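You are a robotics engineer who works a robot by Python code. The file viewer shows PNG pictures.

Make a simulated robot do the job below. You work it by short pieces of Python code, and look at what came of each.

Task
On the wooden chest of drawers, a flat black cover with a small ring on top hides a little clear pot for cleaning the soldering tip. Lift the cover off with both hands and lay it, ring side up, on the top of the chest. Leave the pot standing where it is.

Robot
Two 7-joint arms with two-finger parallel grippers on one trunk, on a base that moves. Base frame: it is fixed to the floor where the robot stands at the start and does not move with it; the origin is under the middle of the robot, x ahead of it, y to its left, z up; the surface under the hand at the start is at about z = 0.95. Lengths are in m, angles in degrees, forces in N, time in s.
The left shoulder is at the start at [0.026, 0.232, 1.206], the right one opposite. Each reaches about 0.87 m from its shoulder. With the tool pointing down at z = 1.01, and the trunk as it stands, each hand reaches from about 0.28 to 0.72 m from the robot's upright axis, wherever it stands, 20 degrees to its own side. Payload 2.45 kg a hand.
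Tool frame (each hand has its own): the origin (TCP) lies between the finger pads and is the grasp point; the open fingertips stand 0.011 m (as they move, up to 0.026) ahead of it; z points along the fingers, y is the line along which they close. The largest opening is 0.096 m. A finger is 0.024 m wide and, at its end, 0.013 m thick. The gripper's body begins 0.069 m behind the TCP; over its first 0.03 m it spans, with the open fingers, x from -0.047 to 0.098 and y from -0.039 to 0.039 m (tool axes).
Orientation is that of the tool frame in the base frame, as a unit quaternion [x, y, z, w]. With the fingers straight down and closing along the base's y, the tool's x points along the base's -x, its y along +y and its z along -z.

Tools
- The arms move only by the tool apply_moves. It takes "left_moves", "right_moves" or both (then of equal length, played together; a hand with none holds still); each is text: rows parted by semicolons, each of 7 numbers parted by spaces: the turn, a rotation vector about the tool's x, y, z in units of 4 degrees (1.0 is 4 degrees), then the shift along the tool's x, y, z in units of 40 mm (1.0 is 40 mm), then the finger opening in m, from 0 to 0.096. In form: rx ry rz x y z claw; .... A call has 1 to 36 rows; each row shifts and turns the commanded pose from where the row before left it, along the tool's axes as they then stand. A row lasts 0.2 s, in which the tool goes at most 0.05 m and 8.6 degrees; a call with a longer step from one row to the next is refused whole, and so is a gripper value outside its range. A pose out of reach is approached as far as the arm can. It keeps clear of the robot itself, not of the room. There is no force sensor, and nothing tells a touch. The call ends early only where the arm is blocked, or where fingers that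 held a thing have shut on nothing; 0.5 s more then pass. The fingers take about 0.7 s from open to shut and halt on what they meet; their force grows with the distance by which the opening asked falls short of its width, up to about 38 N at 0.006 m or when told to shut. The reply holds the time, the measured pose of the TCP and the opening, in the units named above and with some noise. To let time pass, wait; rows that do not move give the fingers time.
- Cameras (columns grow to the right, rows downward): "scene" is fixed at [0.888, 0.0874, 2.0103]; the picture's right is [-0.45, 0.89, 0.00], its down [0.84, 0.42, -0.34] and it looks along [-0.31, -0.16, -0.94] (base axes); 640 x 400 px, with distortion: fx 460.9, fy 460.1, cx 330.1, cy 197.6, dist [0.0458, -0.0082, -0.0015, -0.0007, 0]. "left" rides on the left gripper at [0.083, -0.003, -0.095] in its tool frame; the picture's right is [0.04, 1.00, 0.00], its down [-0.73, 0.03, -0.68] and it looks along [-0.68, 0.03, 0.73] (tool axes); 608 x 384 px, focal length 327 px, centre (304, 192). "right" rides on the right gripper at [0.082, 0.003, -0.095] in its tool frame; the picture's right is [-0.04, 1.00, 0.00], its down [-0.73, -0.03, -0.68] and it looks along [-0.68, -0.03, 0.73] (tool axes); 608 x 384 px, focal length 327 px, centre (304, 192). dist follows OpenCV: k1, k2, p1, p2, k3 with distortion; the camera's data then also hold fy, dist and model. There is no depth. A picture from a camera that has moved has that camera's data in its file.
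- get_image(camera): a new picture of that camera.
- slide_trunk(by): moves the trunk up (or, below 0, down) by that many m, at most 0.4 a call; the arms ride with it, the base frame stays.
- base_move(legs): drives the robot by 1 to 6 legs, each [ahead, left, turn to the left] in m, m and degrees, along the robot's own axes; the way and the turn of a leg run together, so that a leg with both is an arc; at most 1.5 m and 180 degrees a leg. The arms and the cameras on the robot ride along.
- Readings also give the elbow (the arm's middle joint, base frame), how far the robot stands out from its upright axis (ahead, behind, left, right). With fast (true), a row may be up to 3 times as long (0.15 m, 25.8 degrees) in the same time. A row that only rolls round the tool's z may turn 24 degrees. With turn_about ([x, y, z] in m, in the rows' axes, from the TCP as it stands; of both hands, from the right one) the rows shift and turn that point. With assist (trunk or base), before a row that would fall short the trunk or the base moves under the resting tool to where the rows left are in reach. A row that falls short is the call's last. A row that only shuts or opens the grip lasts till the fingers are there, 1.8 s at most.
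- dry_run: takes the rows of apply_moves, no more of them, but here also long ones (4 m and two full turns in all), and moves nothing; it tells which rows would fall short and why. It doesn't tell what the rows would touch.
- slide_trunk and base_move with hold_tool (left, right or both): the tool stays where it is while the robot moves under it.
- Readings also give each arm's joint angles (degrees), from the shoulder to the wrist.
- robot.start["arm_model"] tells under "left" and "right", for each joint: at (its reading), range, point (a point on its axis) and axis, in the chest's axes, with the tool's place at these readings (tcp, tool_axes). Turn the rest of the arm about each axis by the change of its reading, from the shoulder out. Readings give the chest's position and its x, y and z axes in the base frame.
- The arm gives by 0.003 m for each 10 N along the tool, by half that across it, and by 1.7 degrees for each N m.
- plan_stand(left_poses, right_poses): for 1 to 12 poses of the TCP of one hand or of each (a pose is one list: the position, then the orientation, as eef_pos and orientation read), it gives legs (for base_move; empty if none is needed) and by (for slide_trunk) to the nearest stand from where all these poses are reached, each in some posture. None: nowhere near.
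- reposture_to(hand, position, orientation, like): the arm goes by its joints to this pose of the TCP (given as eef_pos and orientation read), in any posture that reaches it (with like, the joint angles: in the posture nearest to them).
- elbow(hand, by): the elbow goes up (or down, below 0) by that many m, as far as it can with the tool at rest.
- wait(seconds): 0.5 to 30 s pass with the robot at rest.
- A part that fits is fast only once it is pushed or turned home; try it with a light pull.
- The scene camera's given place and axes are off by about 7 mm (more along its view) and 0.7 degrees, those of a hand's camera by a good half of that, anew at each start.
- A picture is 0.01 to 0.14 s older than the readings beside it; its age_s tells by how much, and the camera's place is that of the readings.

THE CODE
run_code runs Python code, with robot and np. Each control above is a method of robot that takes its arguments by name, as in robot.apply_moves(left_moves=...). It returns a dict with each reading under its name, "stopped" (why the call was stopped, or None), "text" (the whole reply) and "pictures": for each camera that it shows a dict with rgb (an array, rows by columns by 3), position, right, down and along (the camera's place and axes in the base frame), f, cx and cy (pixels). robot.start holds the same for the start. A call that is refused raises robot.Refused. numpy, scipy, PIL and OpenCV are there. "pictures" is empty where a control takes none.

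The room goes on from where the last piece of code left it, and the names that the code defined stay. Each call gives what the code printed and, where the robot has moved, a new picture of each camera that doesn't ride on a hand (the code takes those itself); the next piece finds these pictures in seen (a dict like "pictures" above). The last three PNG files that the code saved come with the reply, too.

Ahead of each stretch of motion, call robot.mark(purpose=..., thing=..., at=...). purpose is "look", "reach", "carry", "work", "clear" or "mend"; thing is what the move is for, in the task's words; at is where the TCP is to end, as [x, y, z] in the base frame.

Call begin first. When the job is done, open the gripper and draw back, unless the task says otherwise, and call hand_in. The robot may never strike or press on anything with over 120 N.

Request:
begin()

```text
The code runs in /workdir/runs/start0.
time_s: 0.0
left_eef_pos: [0.5039, 0.154, 1.1606]
left_orientation: [-0.001, 1.0, 0.001, -0.002]
left_gripper_width: 0.0961
left_joint angles: [105.3, 34.2, -81.9, 91.1, -78.2, 105.2, -120.7]
left_elbow: [0.3187, 0.4016, 1.283]
right_eef_pos: [0.3267, -0.1993, 1.2277]
right_orientation: [0.0, 1.0, 0.0, 0.001]
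right_gripper_width: 0.096
right_joint angles: [107.9, 48.9, -64.0, 121.4, -58.5, 115.1, -97.8]
right_elbow: [0.259, -0.4733, 1.2863]
trunk travel left (down, up): [-0.373, 0.193]
robot x, y, heading: [0.0035, -0.0041, 0.1]
stands out: [0.555, 0.291, 0.472, 0.549]
chest position: [0.0104, -0.0001, 1.2051]
chest axes: [[0.9995, 0.0, -0.033], [0.0, 1.0, 0.0005], [0.033, -0.0005, 0.9995]]
at 0 s; pictures: scene
```

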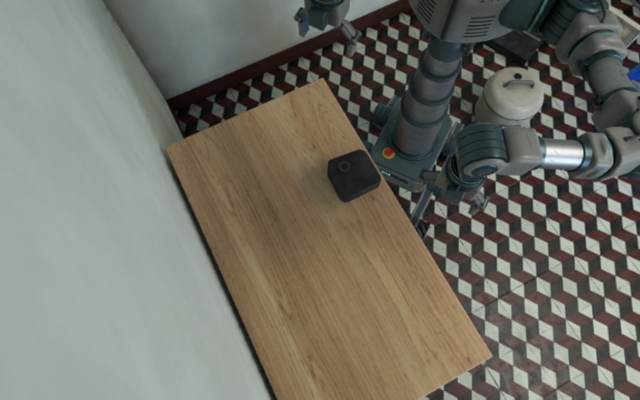

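```python
from PIL import Image
import cv2
print(robot.start.keys())
print(robot.start['text'])
print(robot.start['arm_model'])
P={}
for c in ['scene','left','right']:
    r=robot.get_image(camera=c)
    p=r['pictures'][c]; P[c]=p
    print(c,{k:v for k,v in p.items() if k!='rgb'})
im=Image.fromarray(P['scene']['rgb']).crop((300,120,420,230)).resize((1080,990),Image.BICUBIC); im.save('s.png')
for c in ['left','right']:
    Image.fromarray(P[c]['rgb']).resize((1216,768),Image.BICUBIC).save(c+'.png')
```

```text
dict_keys(['stopped', 'text', 'time_s', 'left_eef_pos', 'left_orientation', 'left_gripper_width', 'left_joint angles', 'left_elbow', 'right_eef_pos', 'right_orientation', 'right_gripper_width', 'right_joint angles', 'right_elbow', 'trunk travel left (down, up)', 'robot x, y, heading', 'stands out', 'chest position', 'chest axes', 'pictures', 'arm_model'])
time_s: 0.0
left_eef_pos: [0.5039, 0.154, 1.1606]
left_orientation: [-0.001, 1.0, 0.001, -0.002]
left_gripper_width: 0.0961
left_joint angles: [105.3, 34.2, -81.9, 91.1, -78.2, 105.2, -120.7]
left_elbow: [0.3187, 0.4016, 1.283]
right_eef_pos: [0.3267, -0.1993, 1.2277]
right_orientation: [0.0, 1.0, 0.0, 0.001]
right_gripper_width: 0.096
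right_joint angles: [107.9, 48.9, -64.0, 121.4, -58.5, 115.1, -97.8]
right_elbow: [0.259, -0.4733, 1.2863]
trunk travel left (down, up): [-0.373, 0.193]
robot x, y, heading: [0.0035, -0.0041, 0.1]
stands out: [0.555, 0.291, 0.472, 0.549]
chest position: [0.0104, -0.0001, 1.2051]
chest axes: [[0.9995, 0.0, -0.033], [0.0, 1.0, 0.0005], [0.033, -0.0005, 0.9995]]
{'left': {'at': [105.31, 34.23, -81.92, 91.12, -78.17, 105.23, -120.67], 'range': [[-66.0, 170.0], [-23.0, 147.0], [-147.0, 147.0], [2.0, 144.0], [-164.0, 164.0], [-115.0, 115.0], [-172.0, 172.0]], 'point': [[0.0152, 0.162, 0.0011], [0.0152, 0.2329, 0.0011], [0.0973, 0.2909, 0.0238], [0.3038, 0.4012, 0.0856], [0.3773, 0.3337, 0.121], [0.4814, 0.1551, 0.1814], [0.4834, 0.1551, 0.1265]], 'axis': [[0.0, -1.0, 0.0005], [-0.2678, 0.0004, 0.9635], [-0.7966, -0.5627, -0.2212], [0.3413, -0.1167, -0.9327], [-0.4834, 0.8292, -0.2806], [0.859, 0.5111, 0.0307], [-0.036, 0.0004, 0.9994]], 'slides': [False, False, False, False, False, False, False], 'tcp': [0.4889, 0.155, -0.025], 'tool_axes': [[-0.9994, -0.0012, -0.036], [-0.0012, 1.0, -0.0004], [0.036, -0.0004, -0.9994]]}, 'right': {'at': [107.94, 48.88, -64.0, 121.35, -58.54, 115.1, -97.8], 'range': [[-66.0, 170.0], [-23.0, 147.0], [-147.0, 147.0], [2.0, 144.0], [-164.0, 164.0], [-115.0, 115.0], [-172.0, 172.0]], 'point': [[0.0152, -0.1609, 0.0012], [0.0152, -0.2318, 0.0013], [0.0796, -0.3094, 0.0224], [0.2451, -0.4724, 0.0908], [0.2803, -0.3917, 0.1496], [0.3034, -0.1984, 0.242], [0.3054, -0.1984, 0.187]], 'axis': [[0.0, -1.0, 0.0005], [0.3117, -0.0004, -0.9502], [0.6248, -0.7533, 0.2053], [-0.594, -0.2879, 0.7512], [0.1076, 0.8969, 0.4289], [-0.9901, 0.136, -0.036], [0.0364, 0.0005, -0.9993]], 'slides': [False, False, False, False, False, False, False], 'tcp': [0.311, -0.1983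, 0.0355], 'tool_axes': [[-0.9993, 0.0004, -0.0364], [0.0003, 1.0, 0.0005], [0.0364, 0.0005, -0.9993]]}}
scene {'position': array([0.888 , 0.0874, 2.0103]), 'right': array([-0.4511,  0.8925,  0.    ]), 'down': array([ 0.838 ,  0.4235, -0.3441]), 'along': array([-0.3071, -0.1552, -0.9389]), 'f': 460.9, 'cx': 330.1, 'cy': 197.6, 'fy': 460.1, 'dist': array([ 0.0458, -0.0082, -0.0015, -0.0007,  0.    ]), 'model': 'radial', 'age_s': 0.029}
left {'position': array([0.4205, 0.1496, 1.2565]), 'right': array([-4.150e-02,  9.991e-01,  4.000e-04]), 'down': array([0.7339, 0.0302, 0.6786]), 'along': array([ 0.678 ,  0.0284, -0.7345]), 'f': 327.0, 'cx': 304.0, 'cy': 192.0, 'age_s': 0.028}
right {'position': array([ 0.2452, -0.1966,  1.3248]), 'right': array([4.060e-02, 9.992e-01, 8.000e-04]), 'down': array([ 0.7354, -0.0304,  0.677 ]), 'along': array([ 0.6763, -0.0269, -0.7361]), 'f': 327.0, 'cx': 304.0, 'cy': 192.0, 'age_s': 0.033}
at 0 s; pictures: s.png, left.png, right.png
```

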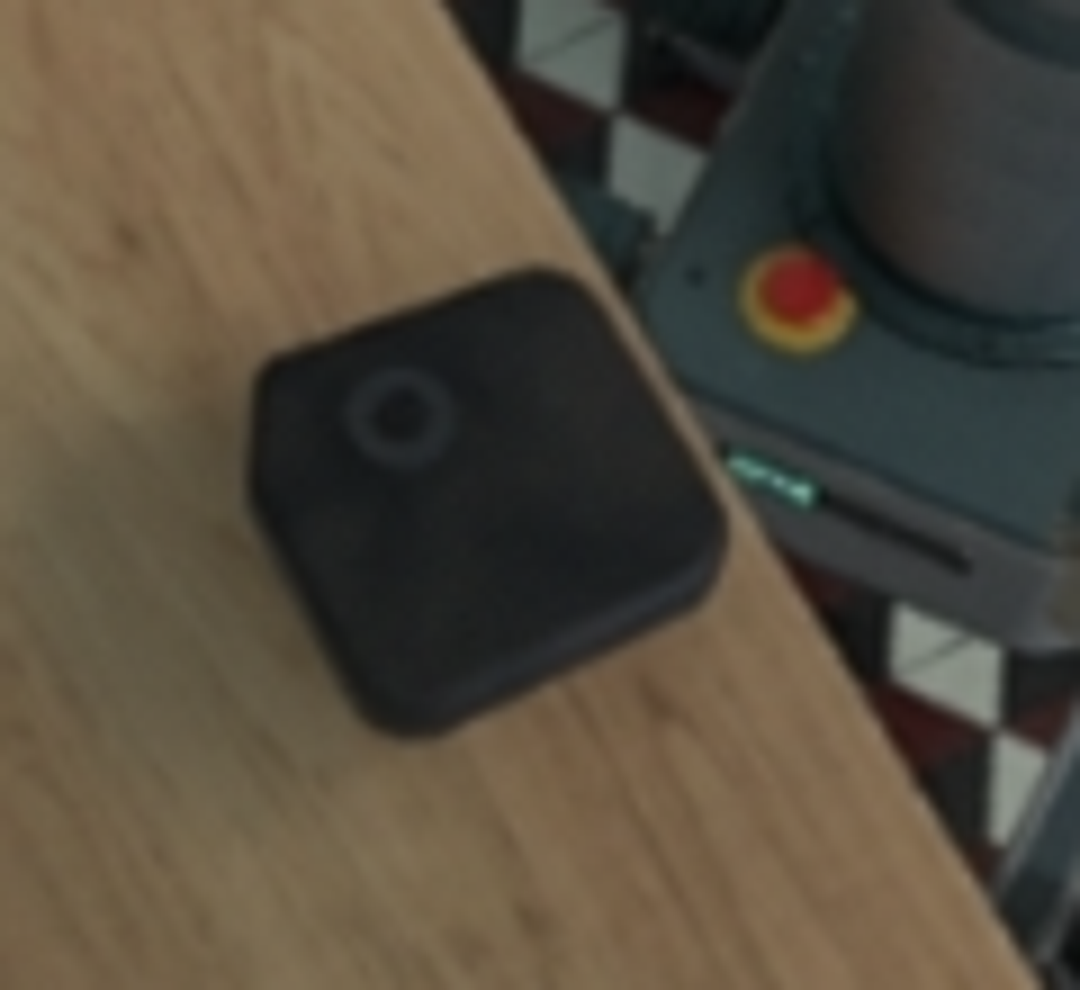

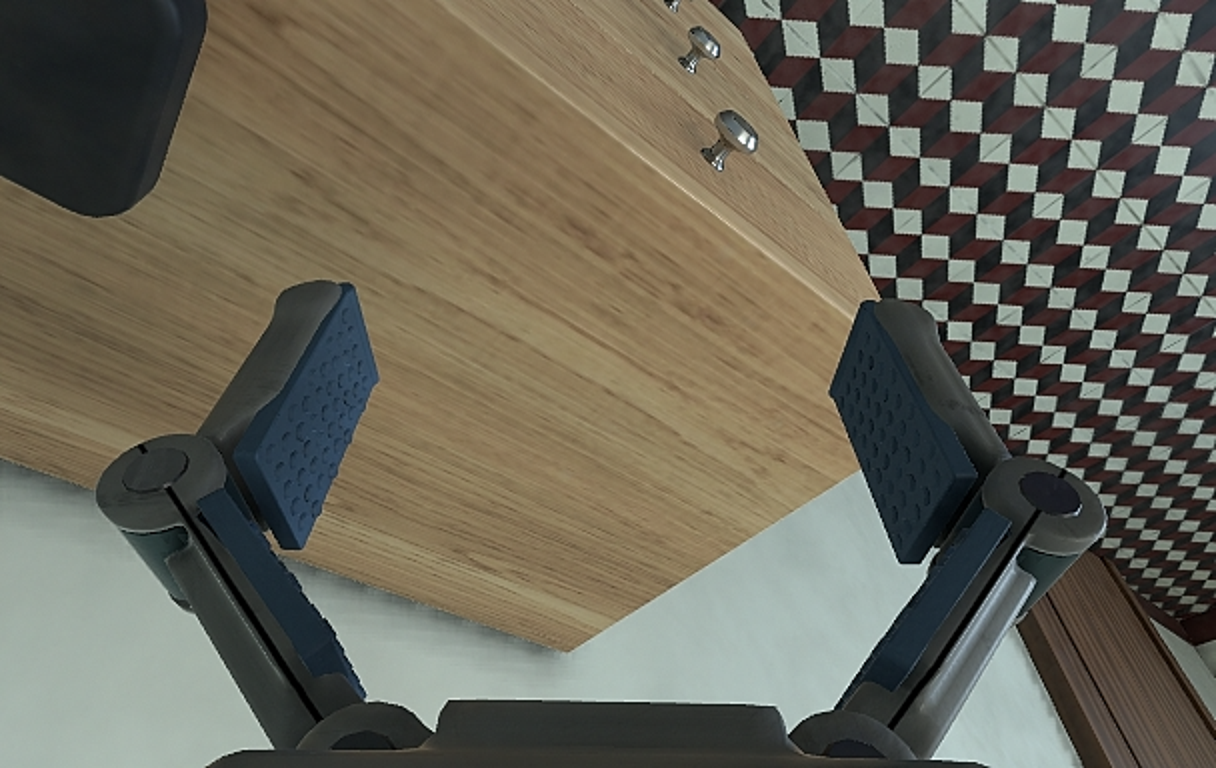

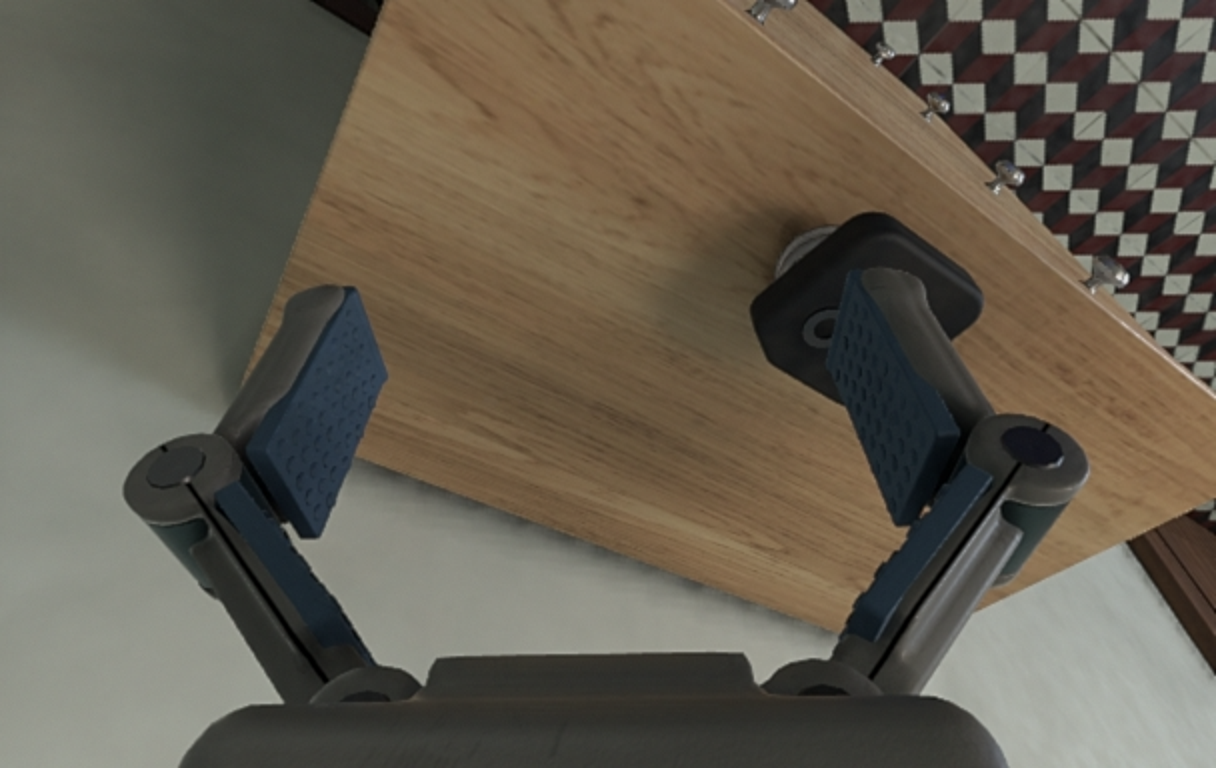

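```python
def avg(c,n=8):
    ps=[robot.get_image(camera=c)['pictures'][c] for i in range(n)]
    p=dict(ps[-1]); p['rgb']=np.mean([q['rgb'].astype(float) for q in ps],0)
    for k in ['position','right','down','along']: p[k]=np.mean([q[k] for q in ps],0)
    return p
def ray(p,u,v):
    if 'dist' in p:
        K=np.array([[p['f'],0,p['cx']],[0,p['fy'],p['cy']],[0,0,1]])
        x,y=cv2.undistortPoints(np.array([[[u,v]]],float),K,np.array(p['dist']))[0,0]
    else: x,y=(u-p['cx'])/p['f'],(v-p['cy'])/p['f']
    d=x*p['right']+y*p['down']+p['along']; return d/np.linalg.norm(d)
def onz(p,u,v,z):
    d=ray(p,u,v); return p['position']+d*(z-p['position'][2])/d[2]
def proj(p,X):
    X=np.atleast_2d(X)-p['position']
    Y=np.stack([X@p['right'],X@p['down'],X@p['along']],1)
    if 'dist' in p:
        K=np.array([[p['f'],0,p['cx']],[0,p['fy'],p['cy']],[0,0,1]])
        return cv2.projectPoints(Y,np.zeros(3),np.zeros(3),K,np.array(p['dist']))[0][:,0]
    return np.stack([Y[:,0]/Y[:,2]*p['f']+p['cx'],Y[:,1]/Y[:,2]*p['f']+p['cy']],1)
def tri(*obs):
    A=np.zeros((3,3));b=np.zeros(3)
    for p,u,v in obs:
        d=ray(p,u,v);M=np.eye(3)-np.outer(d,d);A+=M;b+=M@p['position']
    X=np.linalg.solve(A,b)
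    return X,[np.linalg.norm(np.cross(X-p['position'],ray(p,u,v))) for p,u,v in obs]
def crop(p,box,s,name,g=0.6):
    a=(np.clip(p['rgb']/255,0,1)**g*255).astype(np.uint8)
    im=Image.fromarray(a).crop(box); im=im.resize((im.width*s,im.height*s),Image.BICUBIC); im.save(name); return im
A={c:avg(c) for c in ['scene','left','right']}
crop(A['scene'],(310,130,400,220),10,'s.png')
crop(A['right'],(360,90,510,220),7,'right.png')
crop(A['left'],(0,0,150,130),7,'left.png')
for uv in [(166,148),(323,79),(492,356)]: print(onz(A['scene'],*uv,0.95))
print(tri((A['scene'],344.5,176.3),(A['right'],412,164.5)))
```

```text
[ 0.60923221 -0.51902086  0.95      ]
[ 0.24562422 -0.25860949  0.95      ]
[0.7093644  0.38883996 0.95      ]
(array([ 0.49689124, -0.07313322,  1.0065746 ]), [np.float64(0.000840133388454406), np.float64(0.0008401333884543688)])
at 0 s; pictures: s.png, right.png, left.png
```

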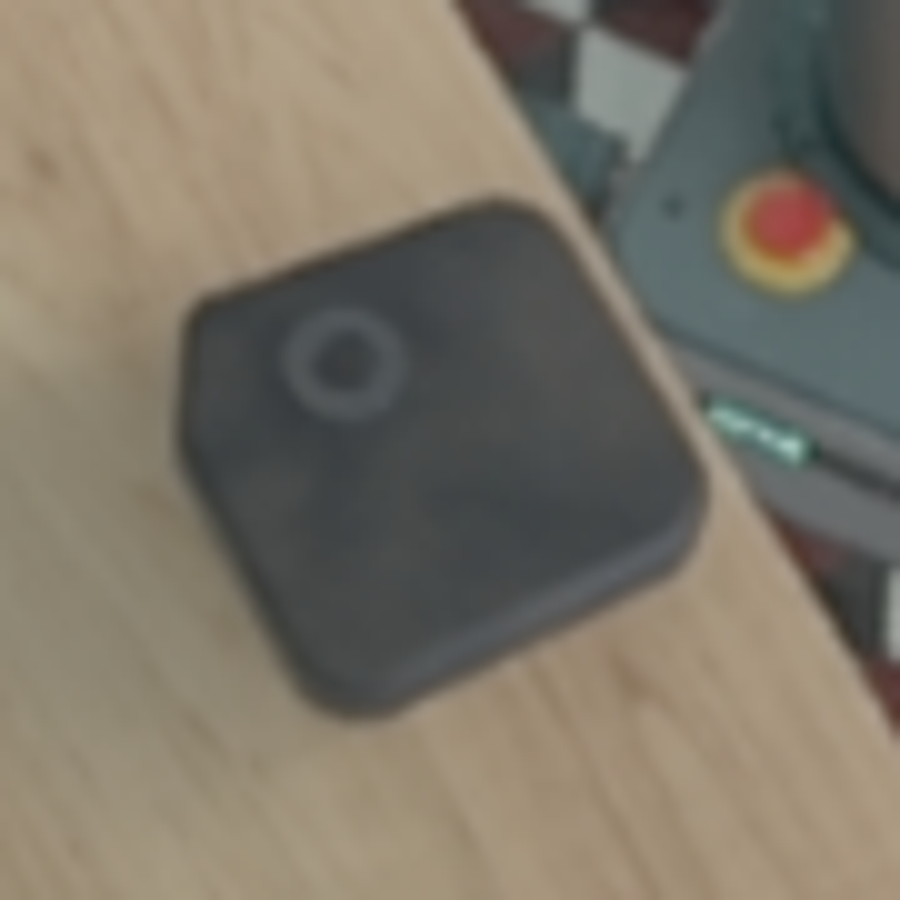

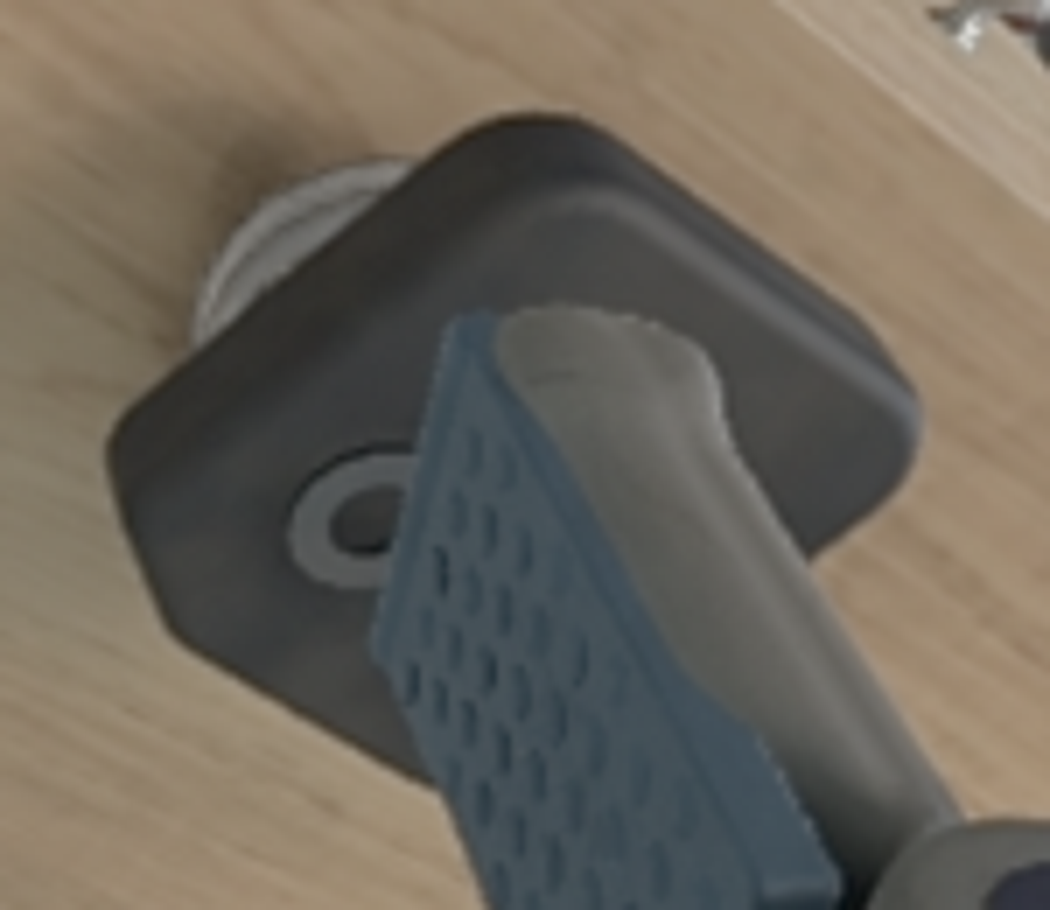

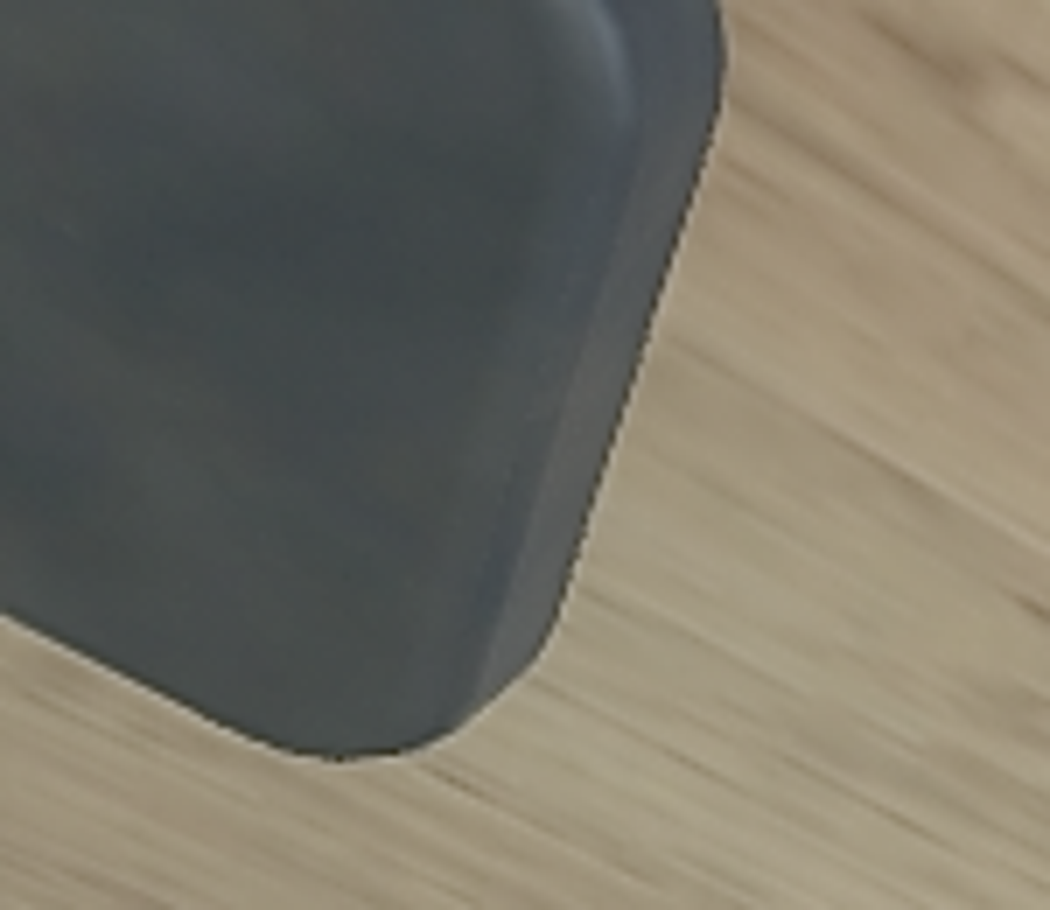

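```python
print(tri((A['scene'],343.9,165.8),(A['right'],360+375/7-.5,90+520/7-.5)))
def ortho(p,z,x0,x1,y0,y1,res):
    xs=np.arange(x1,x0,-res); ys=np.arange(y1,y0,-res)
    X,Y=np.meshgrid(xs,ys,indexing='ij')
    uv=proj(p,np.stack([X.ravel(),Y.ravel(),np.full(X.size,z)],1)).astype(np.float32)
    return cv2.remap(p['rgb'].astype(np.float32),uv[:,0].reshape(X.shape),uv[:,1].reshape(X.shape),cv2.INTER_CUBIC)
def g(a,gam=0.7): return (np.clip(a/255,0,1)**gam*255).astype(np.uint8)
ims=[g(ortho(A[c],0.95,0.15,1.15,-0.6,0.5,0.002)) for c in A]
Image.fromarray(np.hstack(ims)).save('o.png')
crop(A['scene'],(140,50,520,400),3,'s.png')
```

```text
(array([ 0.48076025, -0.08137214,  1.02656983]), [np.float64(0.0008770926907628296), np.float64(0.0008770926907628761)])
at 0 s; pictures: o.png, s.png
```

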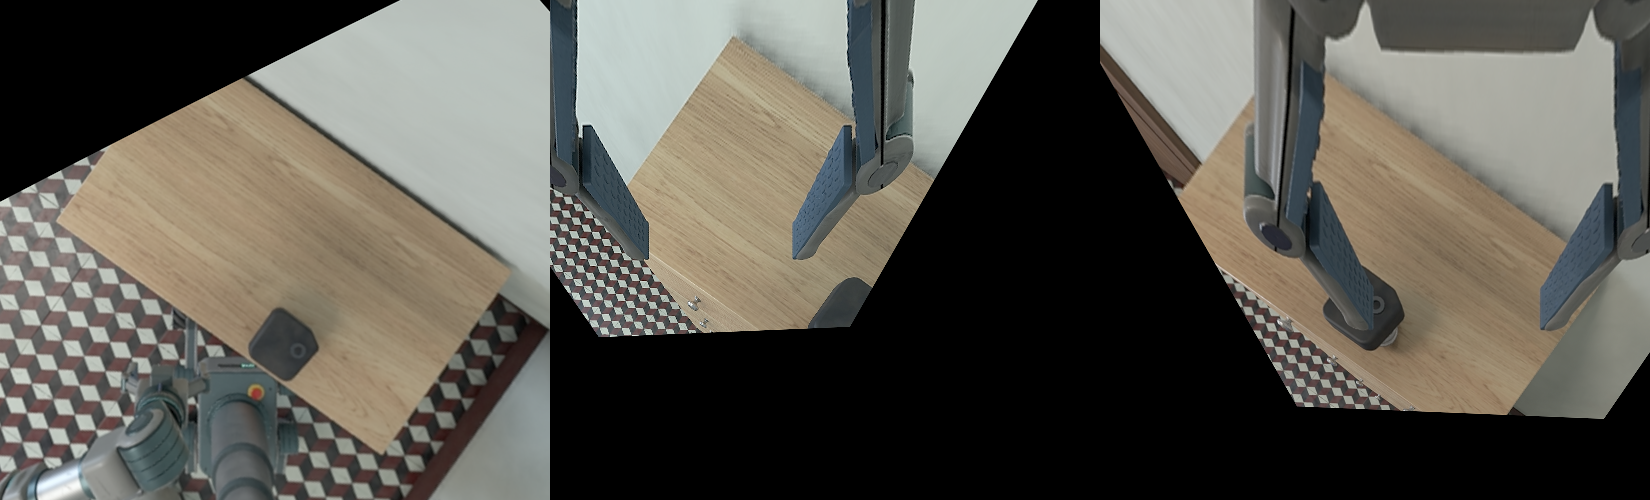

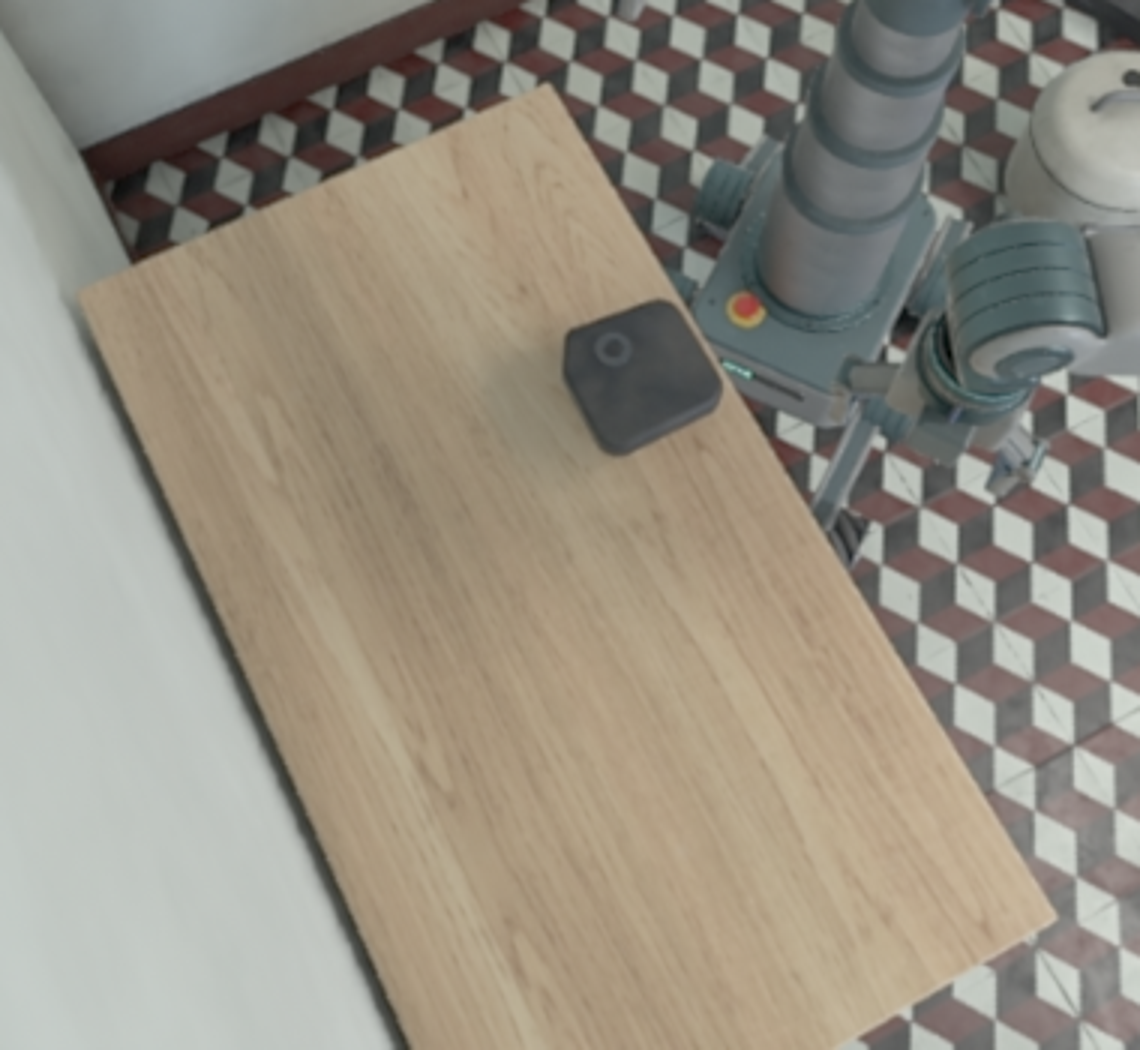

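```python
def gray(a): 
    x=cv2.cvtColor(a.astype(np.float32),cv2.COLOR_RGB2GRAY); x=np.log(x+5)
    return cv2.GaussianBlur(x,(0,0),1.5)-cv2.GaussianBlur(x,(0,0),9)
O={c:ortho(A[c],0.95,0.2,1.1,-0.55,0.45,0.001) for c in A}
G={c:gray(O[c]) for c in O}
for c in G: Image.fromarray(np.clip(G[c]*1500+128,0,255).astype(np.uint8)).save('g_'+c+'.png')
```

```text
code4:3: RuntimeWarning: invalid value encountered in log
  x=cv2.cvtColor(a.astype(np.float32),cv2.COLOR_RGB2GRAY); x=np.log(x+5)
code4:7: RuntimeWarning: invalid value encountered in cast
  for c in G: Image.fromarray(np.clip(G[c]*1500+128,0,255).astype(np.uint8)).save('g_'+c+'.png')
at 0 s; pictures: g_scene.png, g_left.png, g_right.png
```

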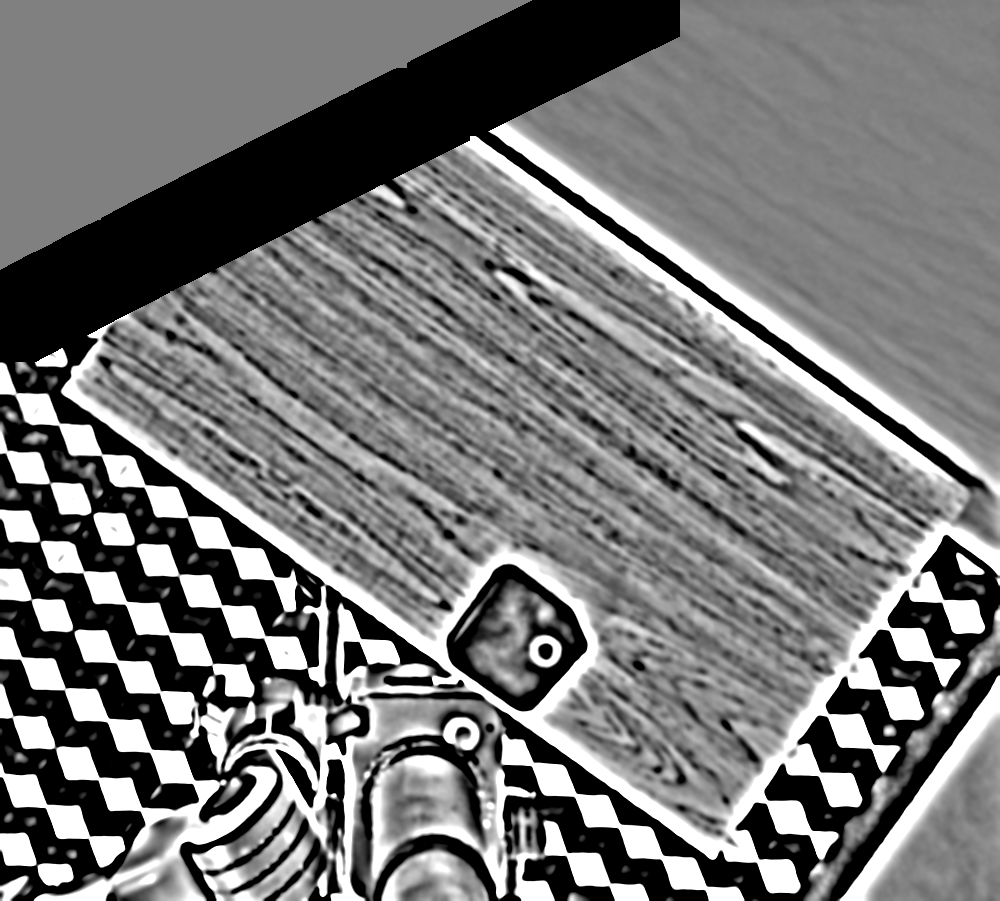

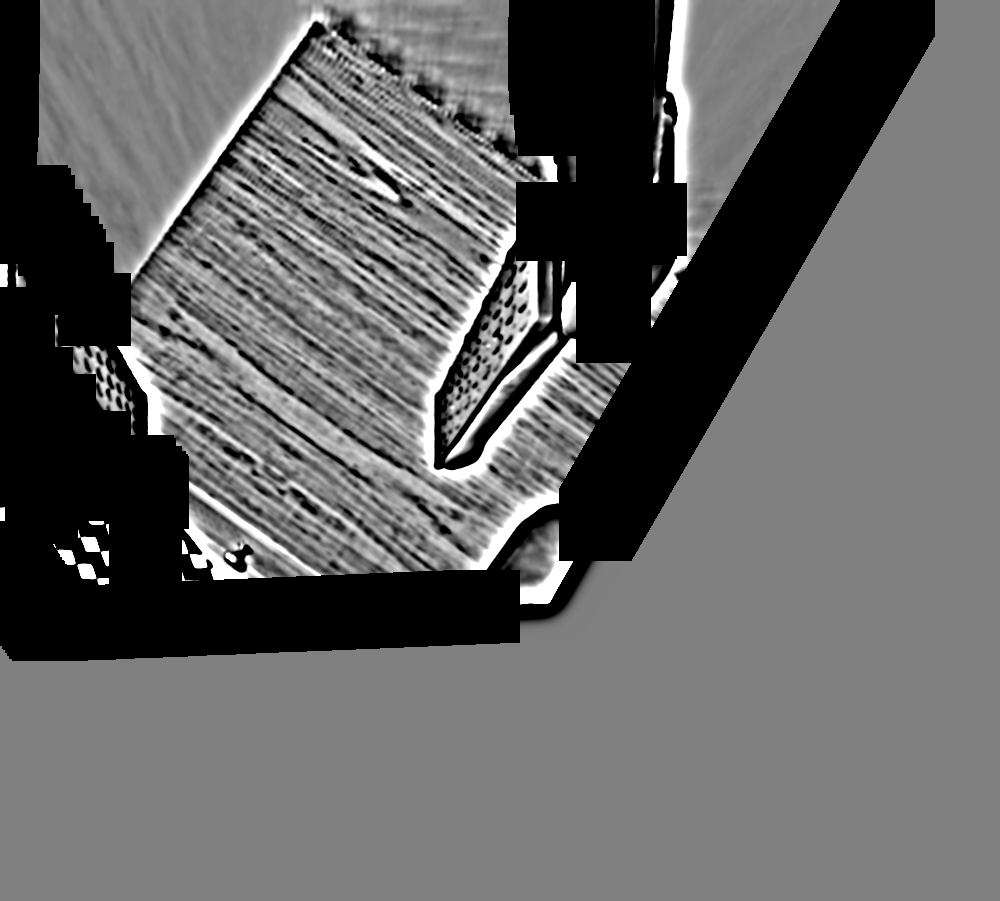

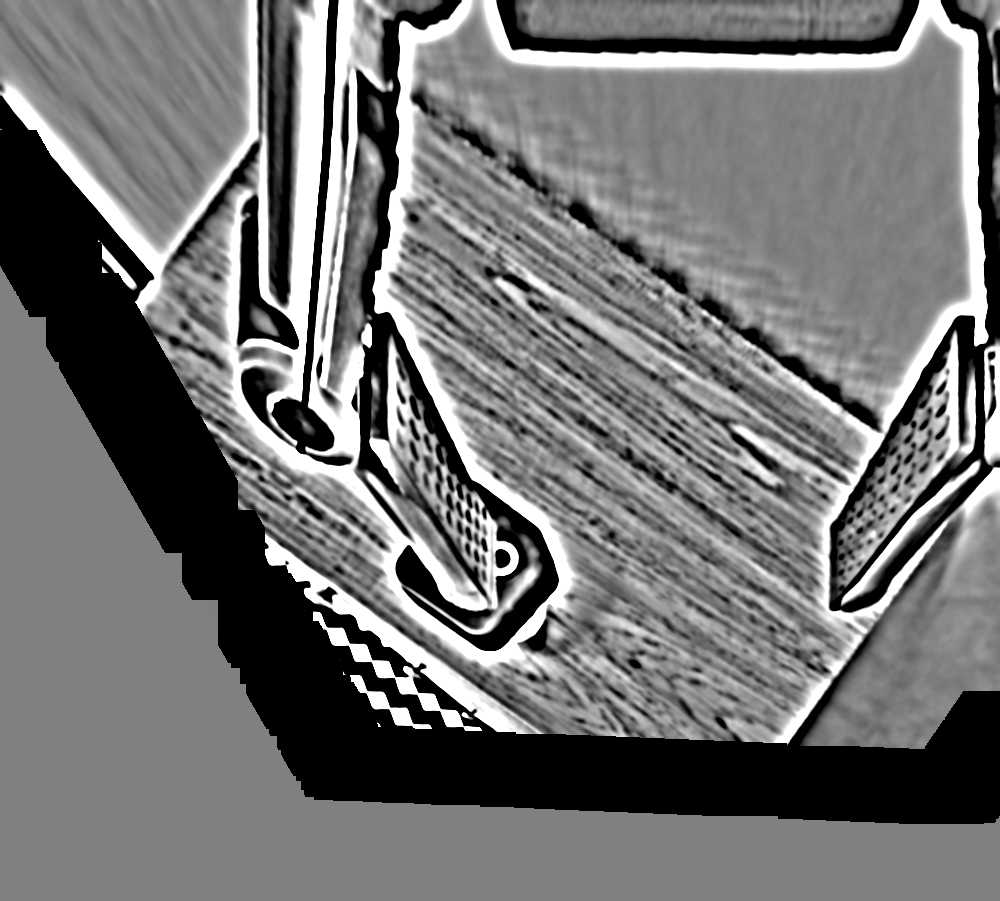

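```python
from scipy.spatial.transform import Rotation as R
from scipy.optimize import least_squares
def gray(a): 
    x=cv2.cvtColor(np.clip(a,0,255).astype(np.float32),cv2.COLOR_RGB2GRAY); x=np.log(x+5)
    return cv2.GaussianBlur(x,(0,0),1.5)-cv2.GaussianBlur(x,(0,0),6)
def woodmask(a):
    a=cv2.GaussianBlur(a,(0,0),1)
    m=(a[...,0]>a[...,2]*1.25)&(a[...,0]>70)&(a[...,1]>a[...,0]*0.65)
    return cv2.erode(m.astype(np.uint8),np.ones((21,21)))
def matches(pa,pb,z=0.95,box=(0.2,1.1,-0.55,0.45),h=25,s=14,step=25,thr=0.6):
    Oa=ortho(pa,z,*box,0.001);Ob=ortho(pb,z,*box,0.001)
    Ga,Gb=gray(Oa),gray(Ob);Ma,Mb=woodmask(Oa),woodmask(Ob)
    out=[]
    for i in range(h+s,Ga.shape[0]-h-s,step):
        for j in range(h+s,Ga.shape[1]-h-s,step):
            if Ma[i-h:i+h,j-h:j+h].min()==0 or Mb[i-h:i+h,j-h:j+h].min()==0: continue
            r=cv2.matchTemplate(Gb[i-h-s:i+h+s,j-h-s:j+h+s],Ga[i-h:i+h,j-h:j+h],cv2.TM_CCOEFF_NORMED)
            a,b=np.unravel_index(r.argmax(),r.shape)
            if r.max()<thr or a in(0,2*s) or b in(0,2*s): continue
            w=r[a-1:a+2,b-1:b+2]
            gr=np.array([w[2,1]-w[0,1],w[1,2]-w[1,0]])/2
            H=np.array([[w[2,1]+w[0,1]-2*w[1,1],(w[2,2]+w[0,0]-w[0,2]-w[2,0])/4],[0,w[1,2]+w[1,0]-2*w[1,1]]]);H[1,0]=H[0,1]
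            d=-np.linalg.solve(H,gr)
            if np.abs(d).max()>1.5: continue
            Xa=np.array([box[1]-i*.001,box[3]-j*.001,z]);Xb=Xa-np.array([a-s+d[0],b-s+d[1],0])*.001
            out.append((proj(pa,Xa)[0],proj(pb,Xb)[0],Xa,Xb-Xa,r.max()))
    return out
M={}
for a,b in [('scene','left'),('scene','right'),('left','right')]:
    M[a,b]=matches(A[a],A[b]); d=np.array([m[3] for m in M[a,b]])
    print(a,b,len(d),d.mean(0) if len(d) else'',d.std(0) if len(d) else'')
def adj(p,x):
    q=dict(p);r=R.from_rotvec(x[3:6]);q['position']=p['position']+x[:3]
    for k in['right','down','along']:q[k]=r.apply(p[k])
    return q
cams=['scene','left','right']
sig=np.r_[[.005]*2,.008,[np.radians(.5)]*3,([.0025]*3+[np.radians(.3)]*3)*2,0.005]
def res(x):
    C={c:adj(A[c],x[6*i:6*i+6]) for i,c in enumerate(cams)};z=0.95+x[18];r=[]
    for (a,b),ms in M.items():
        for m in ms: r+=list((onz(C[a],*m[0],z)-onz(C[b],*m[1],z))[:2]/0.0008)
    return np.r_[r,x/sig]
s=least_squares(res,np.zeros(19),loss='soft_l1',x_scale=sig)
print(s.x[:18].reshape(3,6).round(4),s.x[18],np.std(s.fun))
C={c:adj(A[c],s.x[6*i:6*i+6]) for i,c in enumerate(cams)};ZT=0.95+s.x[18]
print(tri((C['scene'],343.9,165.8),(C['right'],360+375/7-.5,90+520/7-.5)))
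```

```text
scene left 120 [0.00476152 0.00519604 0.        ] [0.00075125 0.00054131 0.        ]
scene right 170 [-0.00247523  0.00306195  0.        ] [0.00304186 0.00215041 0.        ]
left right 14 [-0.00859679 -0.00528425  0.        ] [0.00224583 0.00292327 0.        ]
[[-0.0049 -0.0012  0.0005  0.0053 -0.0079  0.0019]
 [ 0.0013  0.0005 -0.0011 -0.0024  0.0035 -0.0026]
 [-0.0003 -0.0002  0.0013 -0.0001 -0.0066  0.0032]] -0.0008181446323278009 0.18716651031965717
(array([ 0.48514059, -0.07846442,  1.02517556]), [np.float64(0.00011450887347805186), np.float64(0.0001145088734781025)])
at 0 s; pictures: none, as the robot has not moved
```

```python
def orthogrid(p,z,box,res,gam=0.6):
    a=g(ortho(p,z,*box,res),gam).copy()
    for x in np.arange(np.ceil(box[0]/.02)*.02,box[1],.02):
        i=int(round((box[1]-x)/res)); cv2.line(a,(0,i),(a.shape[1],i),(0,160,255),1); cv2.putText(a,'%.2f'%x,(2,i-2),0,.4,(255,255,0))
    for y in np.arange(np.ceil(box[2]/.02)*.02,box[3],.02):
        j=int(round((box[3]-y)/res)); cv2.line(a,(j,0),(j,a.shape[0]),(0,160,255),1); cv2.putText(a,'%.2f'%y,(j+2,10),0,.4,(255,255,0))
    return a
box=(0.39,0.59,-0.15,0.05)
Image.fromarray(np.vstack([np.hstack([orthogrid(C[c],z,box,0.0004) for c in cams]) for z in (1.021,1.0)])).save('o.png')
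Image.fromarray(orthogrid(C['right'],0.949,box,0.0002)).save('o2.png')
```

```text
at 0 s; pictures: o.png, o2.png
```

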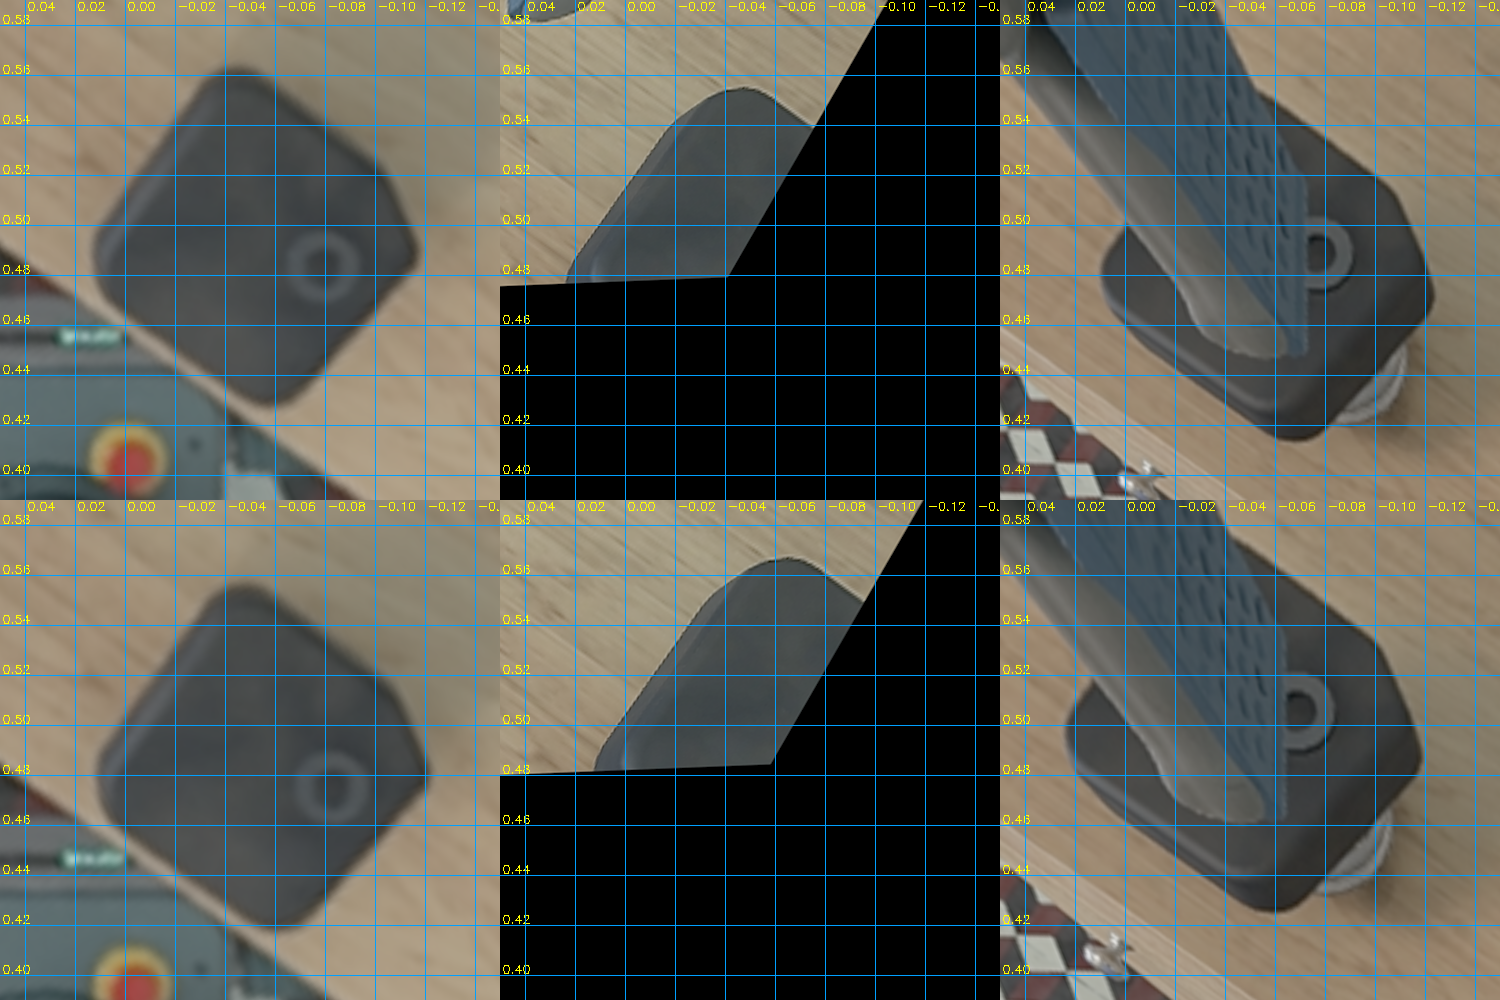

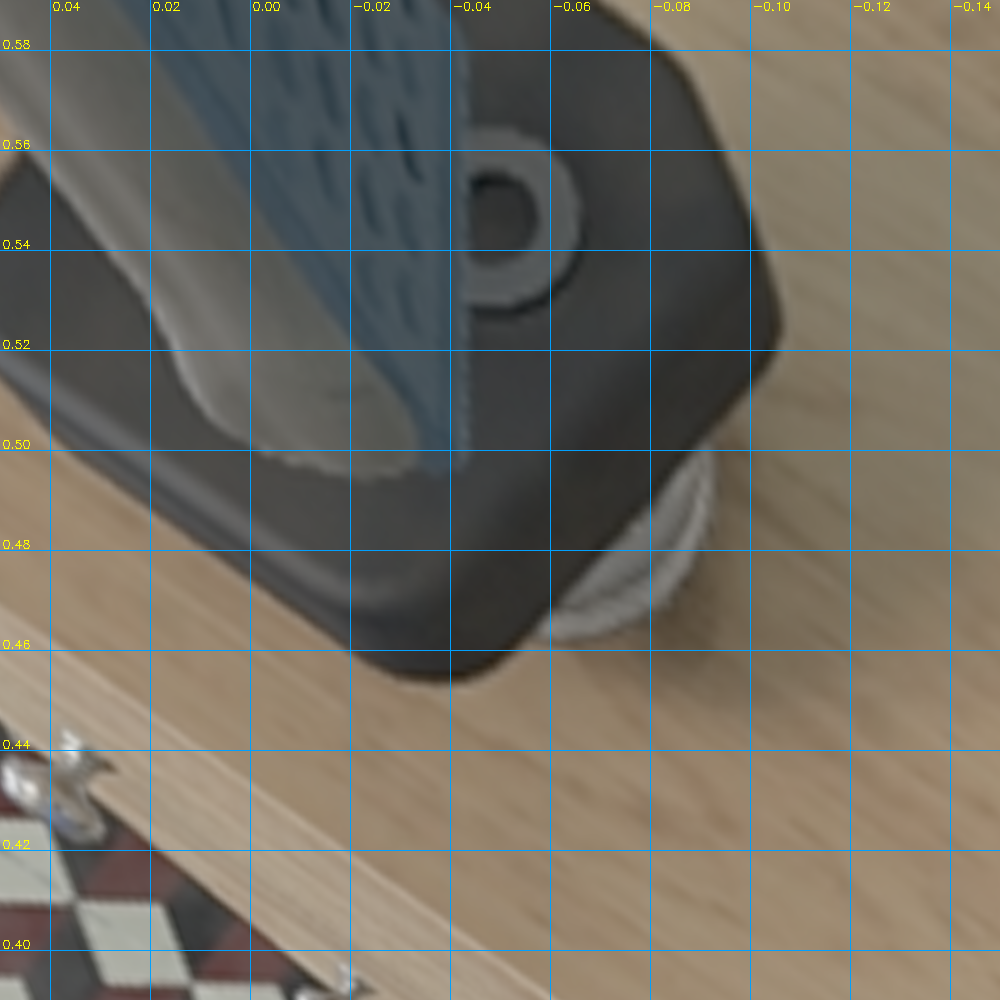

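```python
st=robot.get_image(camera='left'); print(st.keys())
def tcam(h):
    if h=='left': return dict(position=np.array([.083,-.003,-.095]))
S0=robot.start
def toolcam(p,pos,q):
    r=R.from_quat(q).inv(); o=dict(p); o['position']=r.apply(p['position']-np.array(pos))
    for k in['right','down','along']:o[k]=r.apply(p[k])
    return o
TL=toolcam(A['left'],S0['left_eef_pos'],S0['left_orientation']);TR=toolcam(A['right'],S0['right_eef_pos'],S0['right_orientation'])
print(TL['position'],TR['position'])
def ony(p,u,v,y):
    d=ray(p,u,v); return p['position']+d*(y-p['position'][1])/d[1]
for uv in [(352,283),(379,378),(245,455),(303,548)]: print(ony(TL,uv[0]/2-.5,uv[1]/2-.5,-.048).round(4))
for uv in [(861,301),(829,392),(955,476),(900,563)]: print(ony(TL,uv[0]/2-.5,uv[1]/2-.5,.048).round(4))
a=crop(A['left'],(90,125,210,290),5,'a.png');b=crop(A['left'],(400,125,520,290),5,'a.png')
Image.fromarray(np.hstack([a,b])).save('a.png')
a=crop(A['right'],(90,120,210,285),5,'b.png');b=crop(A['right'],(400,120,520,285),5,'b.png')
Image.fromarray(np.hstack([a,b])).save('b.png')
crop(A['scene'],(280,0,640,250),4,'s.png')
```

```text
dict_keys(['stopped', 'text', 'taken', 'pictures'])
[ 0.08379139 -0.00404133 -0.09557406] [ 0.08130564  0.0027     -0.09726281]
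[ 0.0149 -0.048   0.0034]
[-0.0088 -0.048   0.004 ]
[ 0.0187 -0.048  -0.0407]
[-0.0054 -0.048  -0.0388]
[0.0106 0.048  0.0094]
[-0.0133  0.048   0.0087]
[ 0.0128  0.048  -0.0361]
[-0.01   0.048 -0.036]
at 0 s; pictures: a.png, b.png, s.png
```

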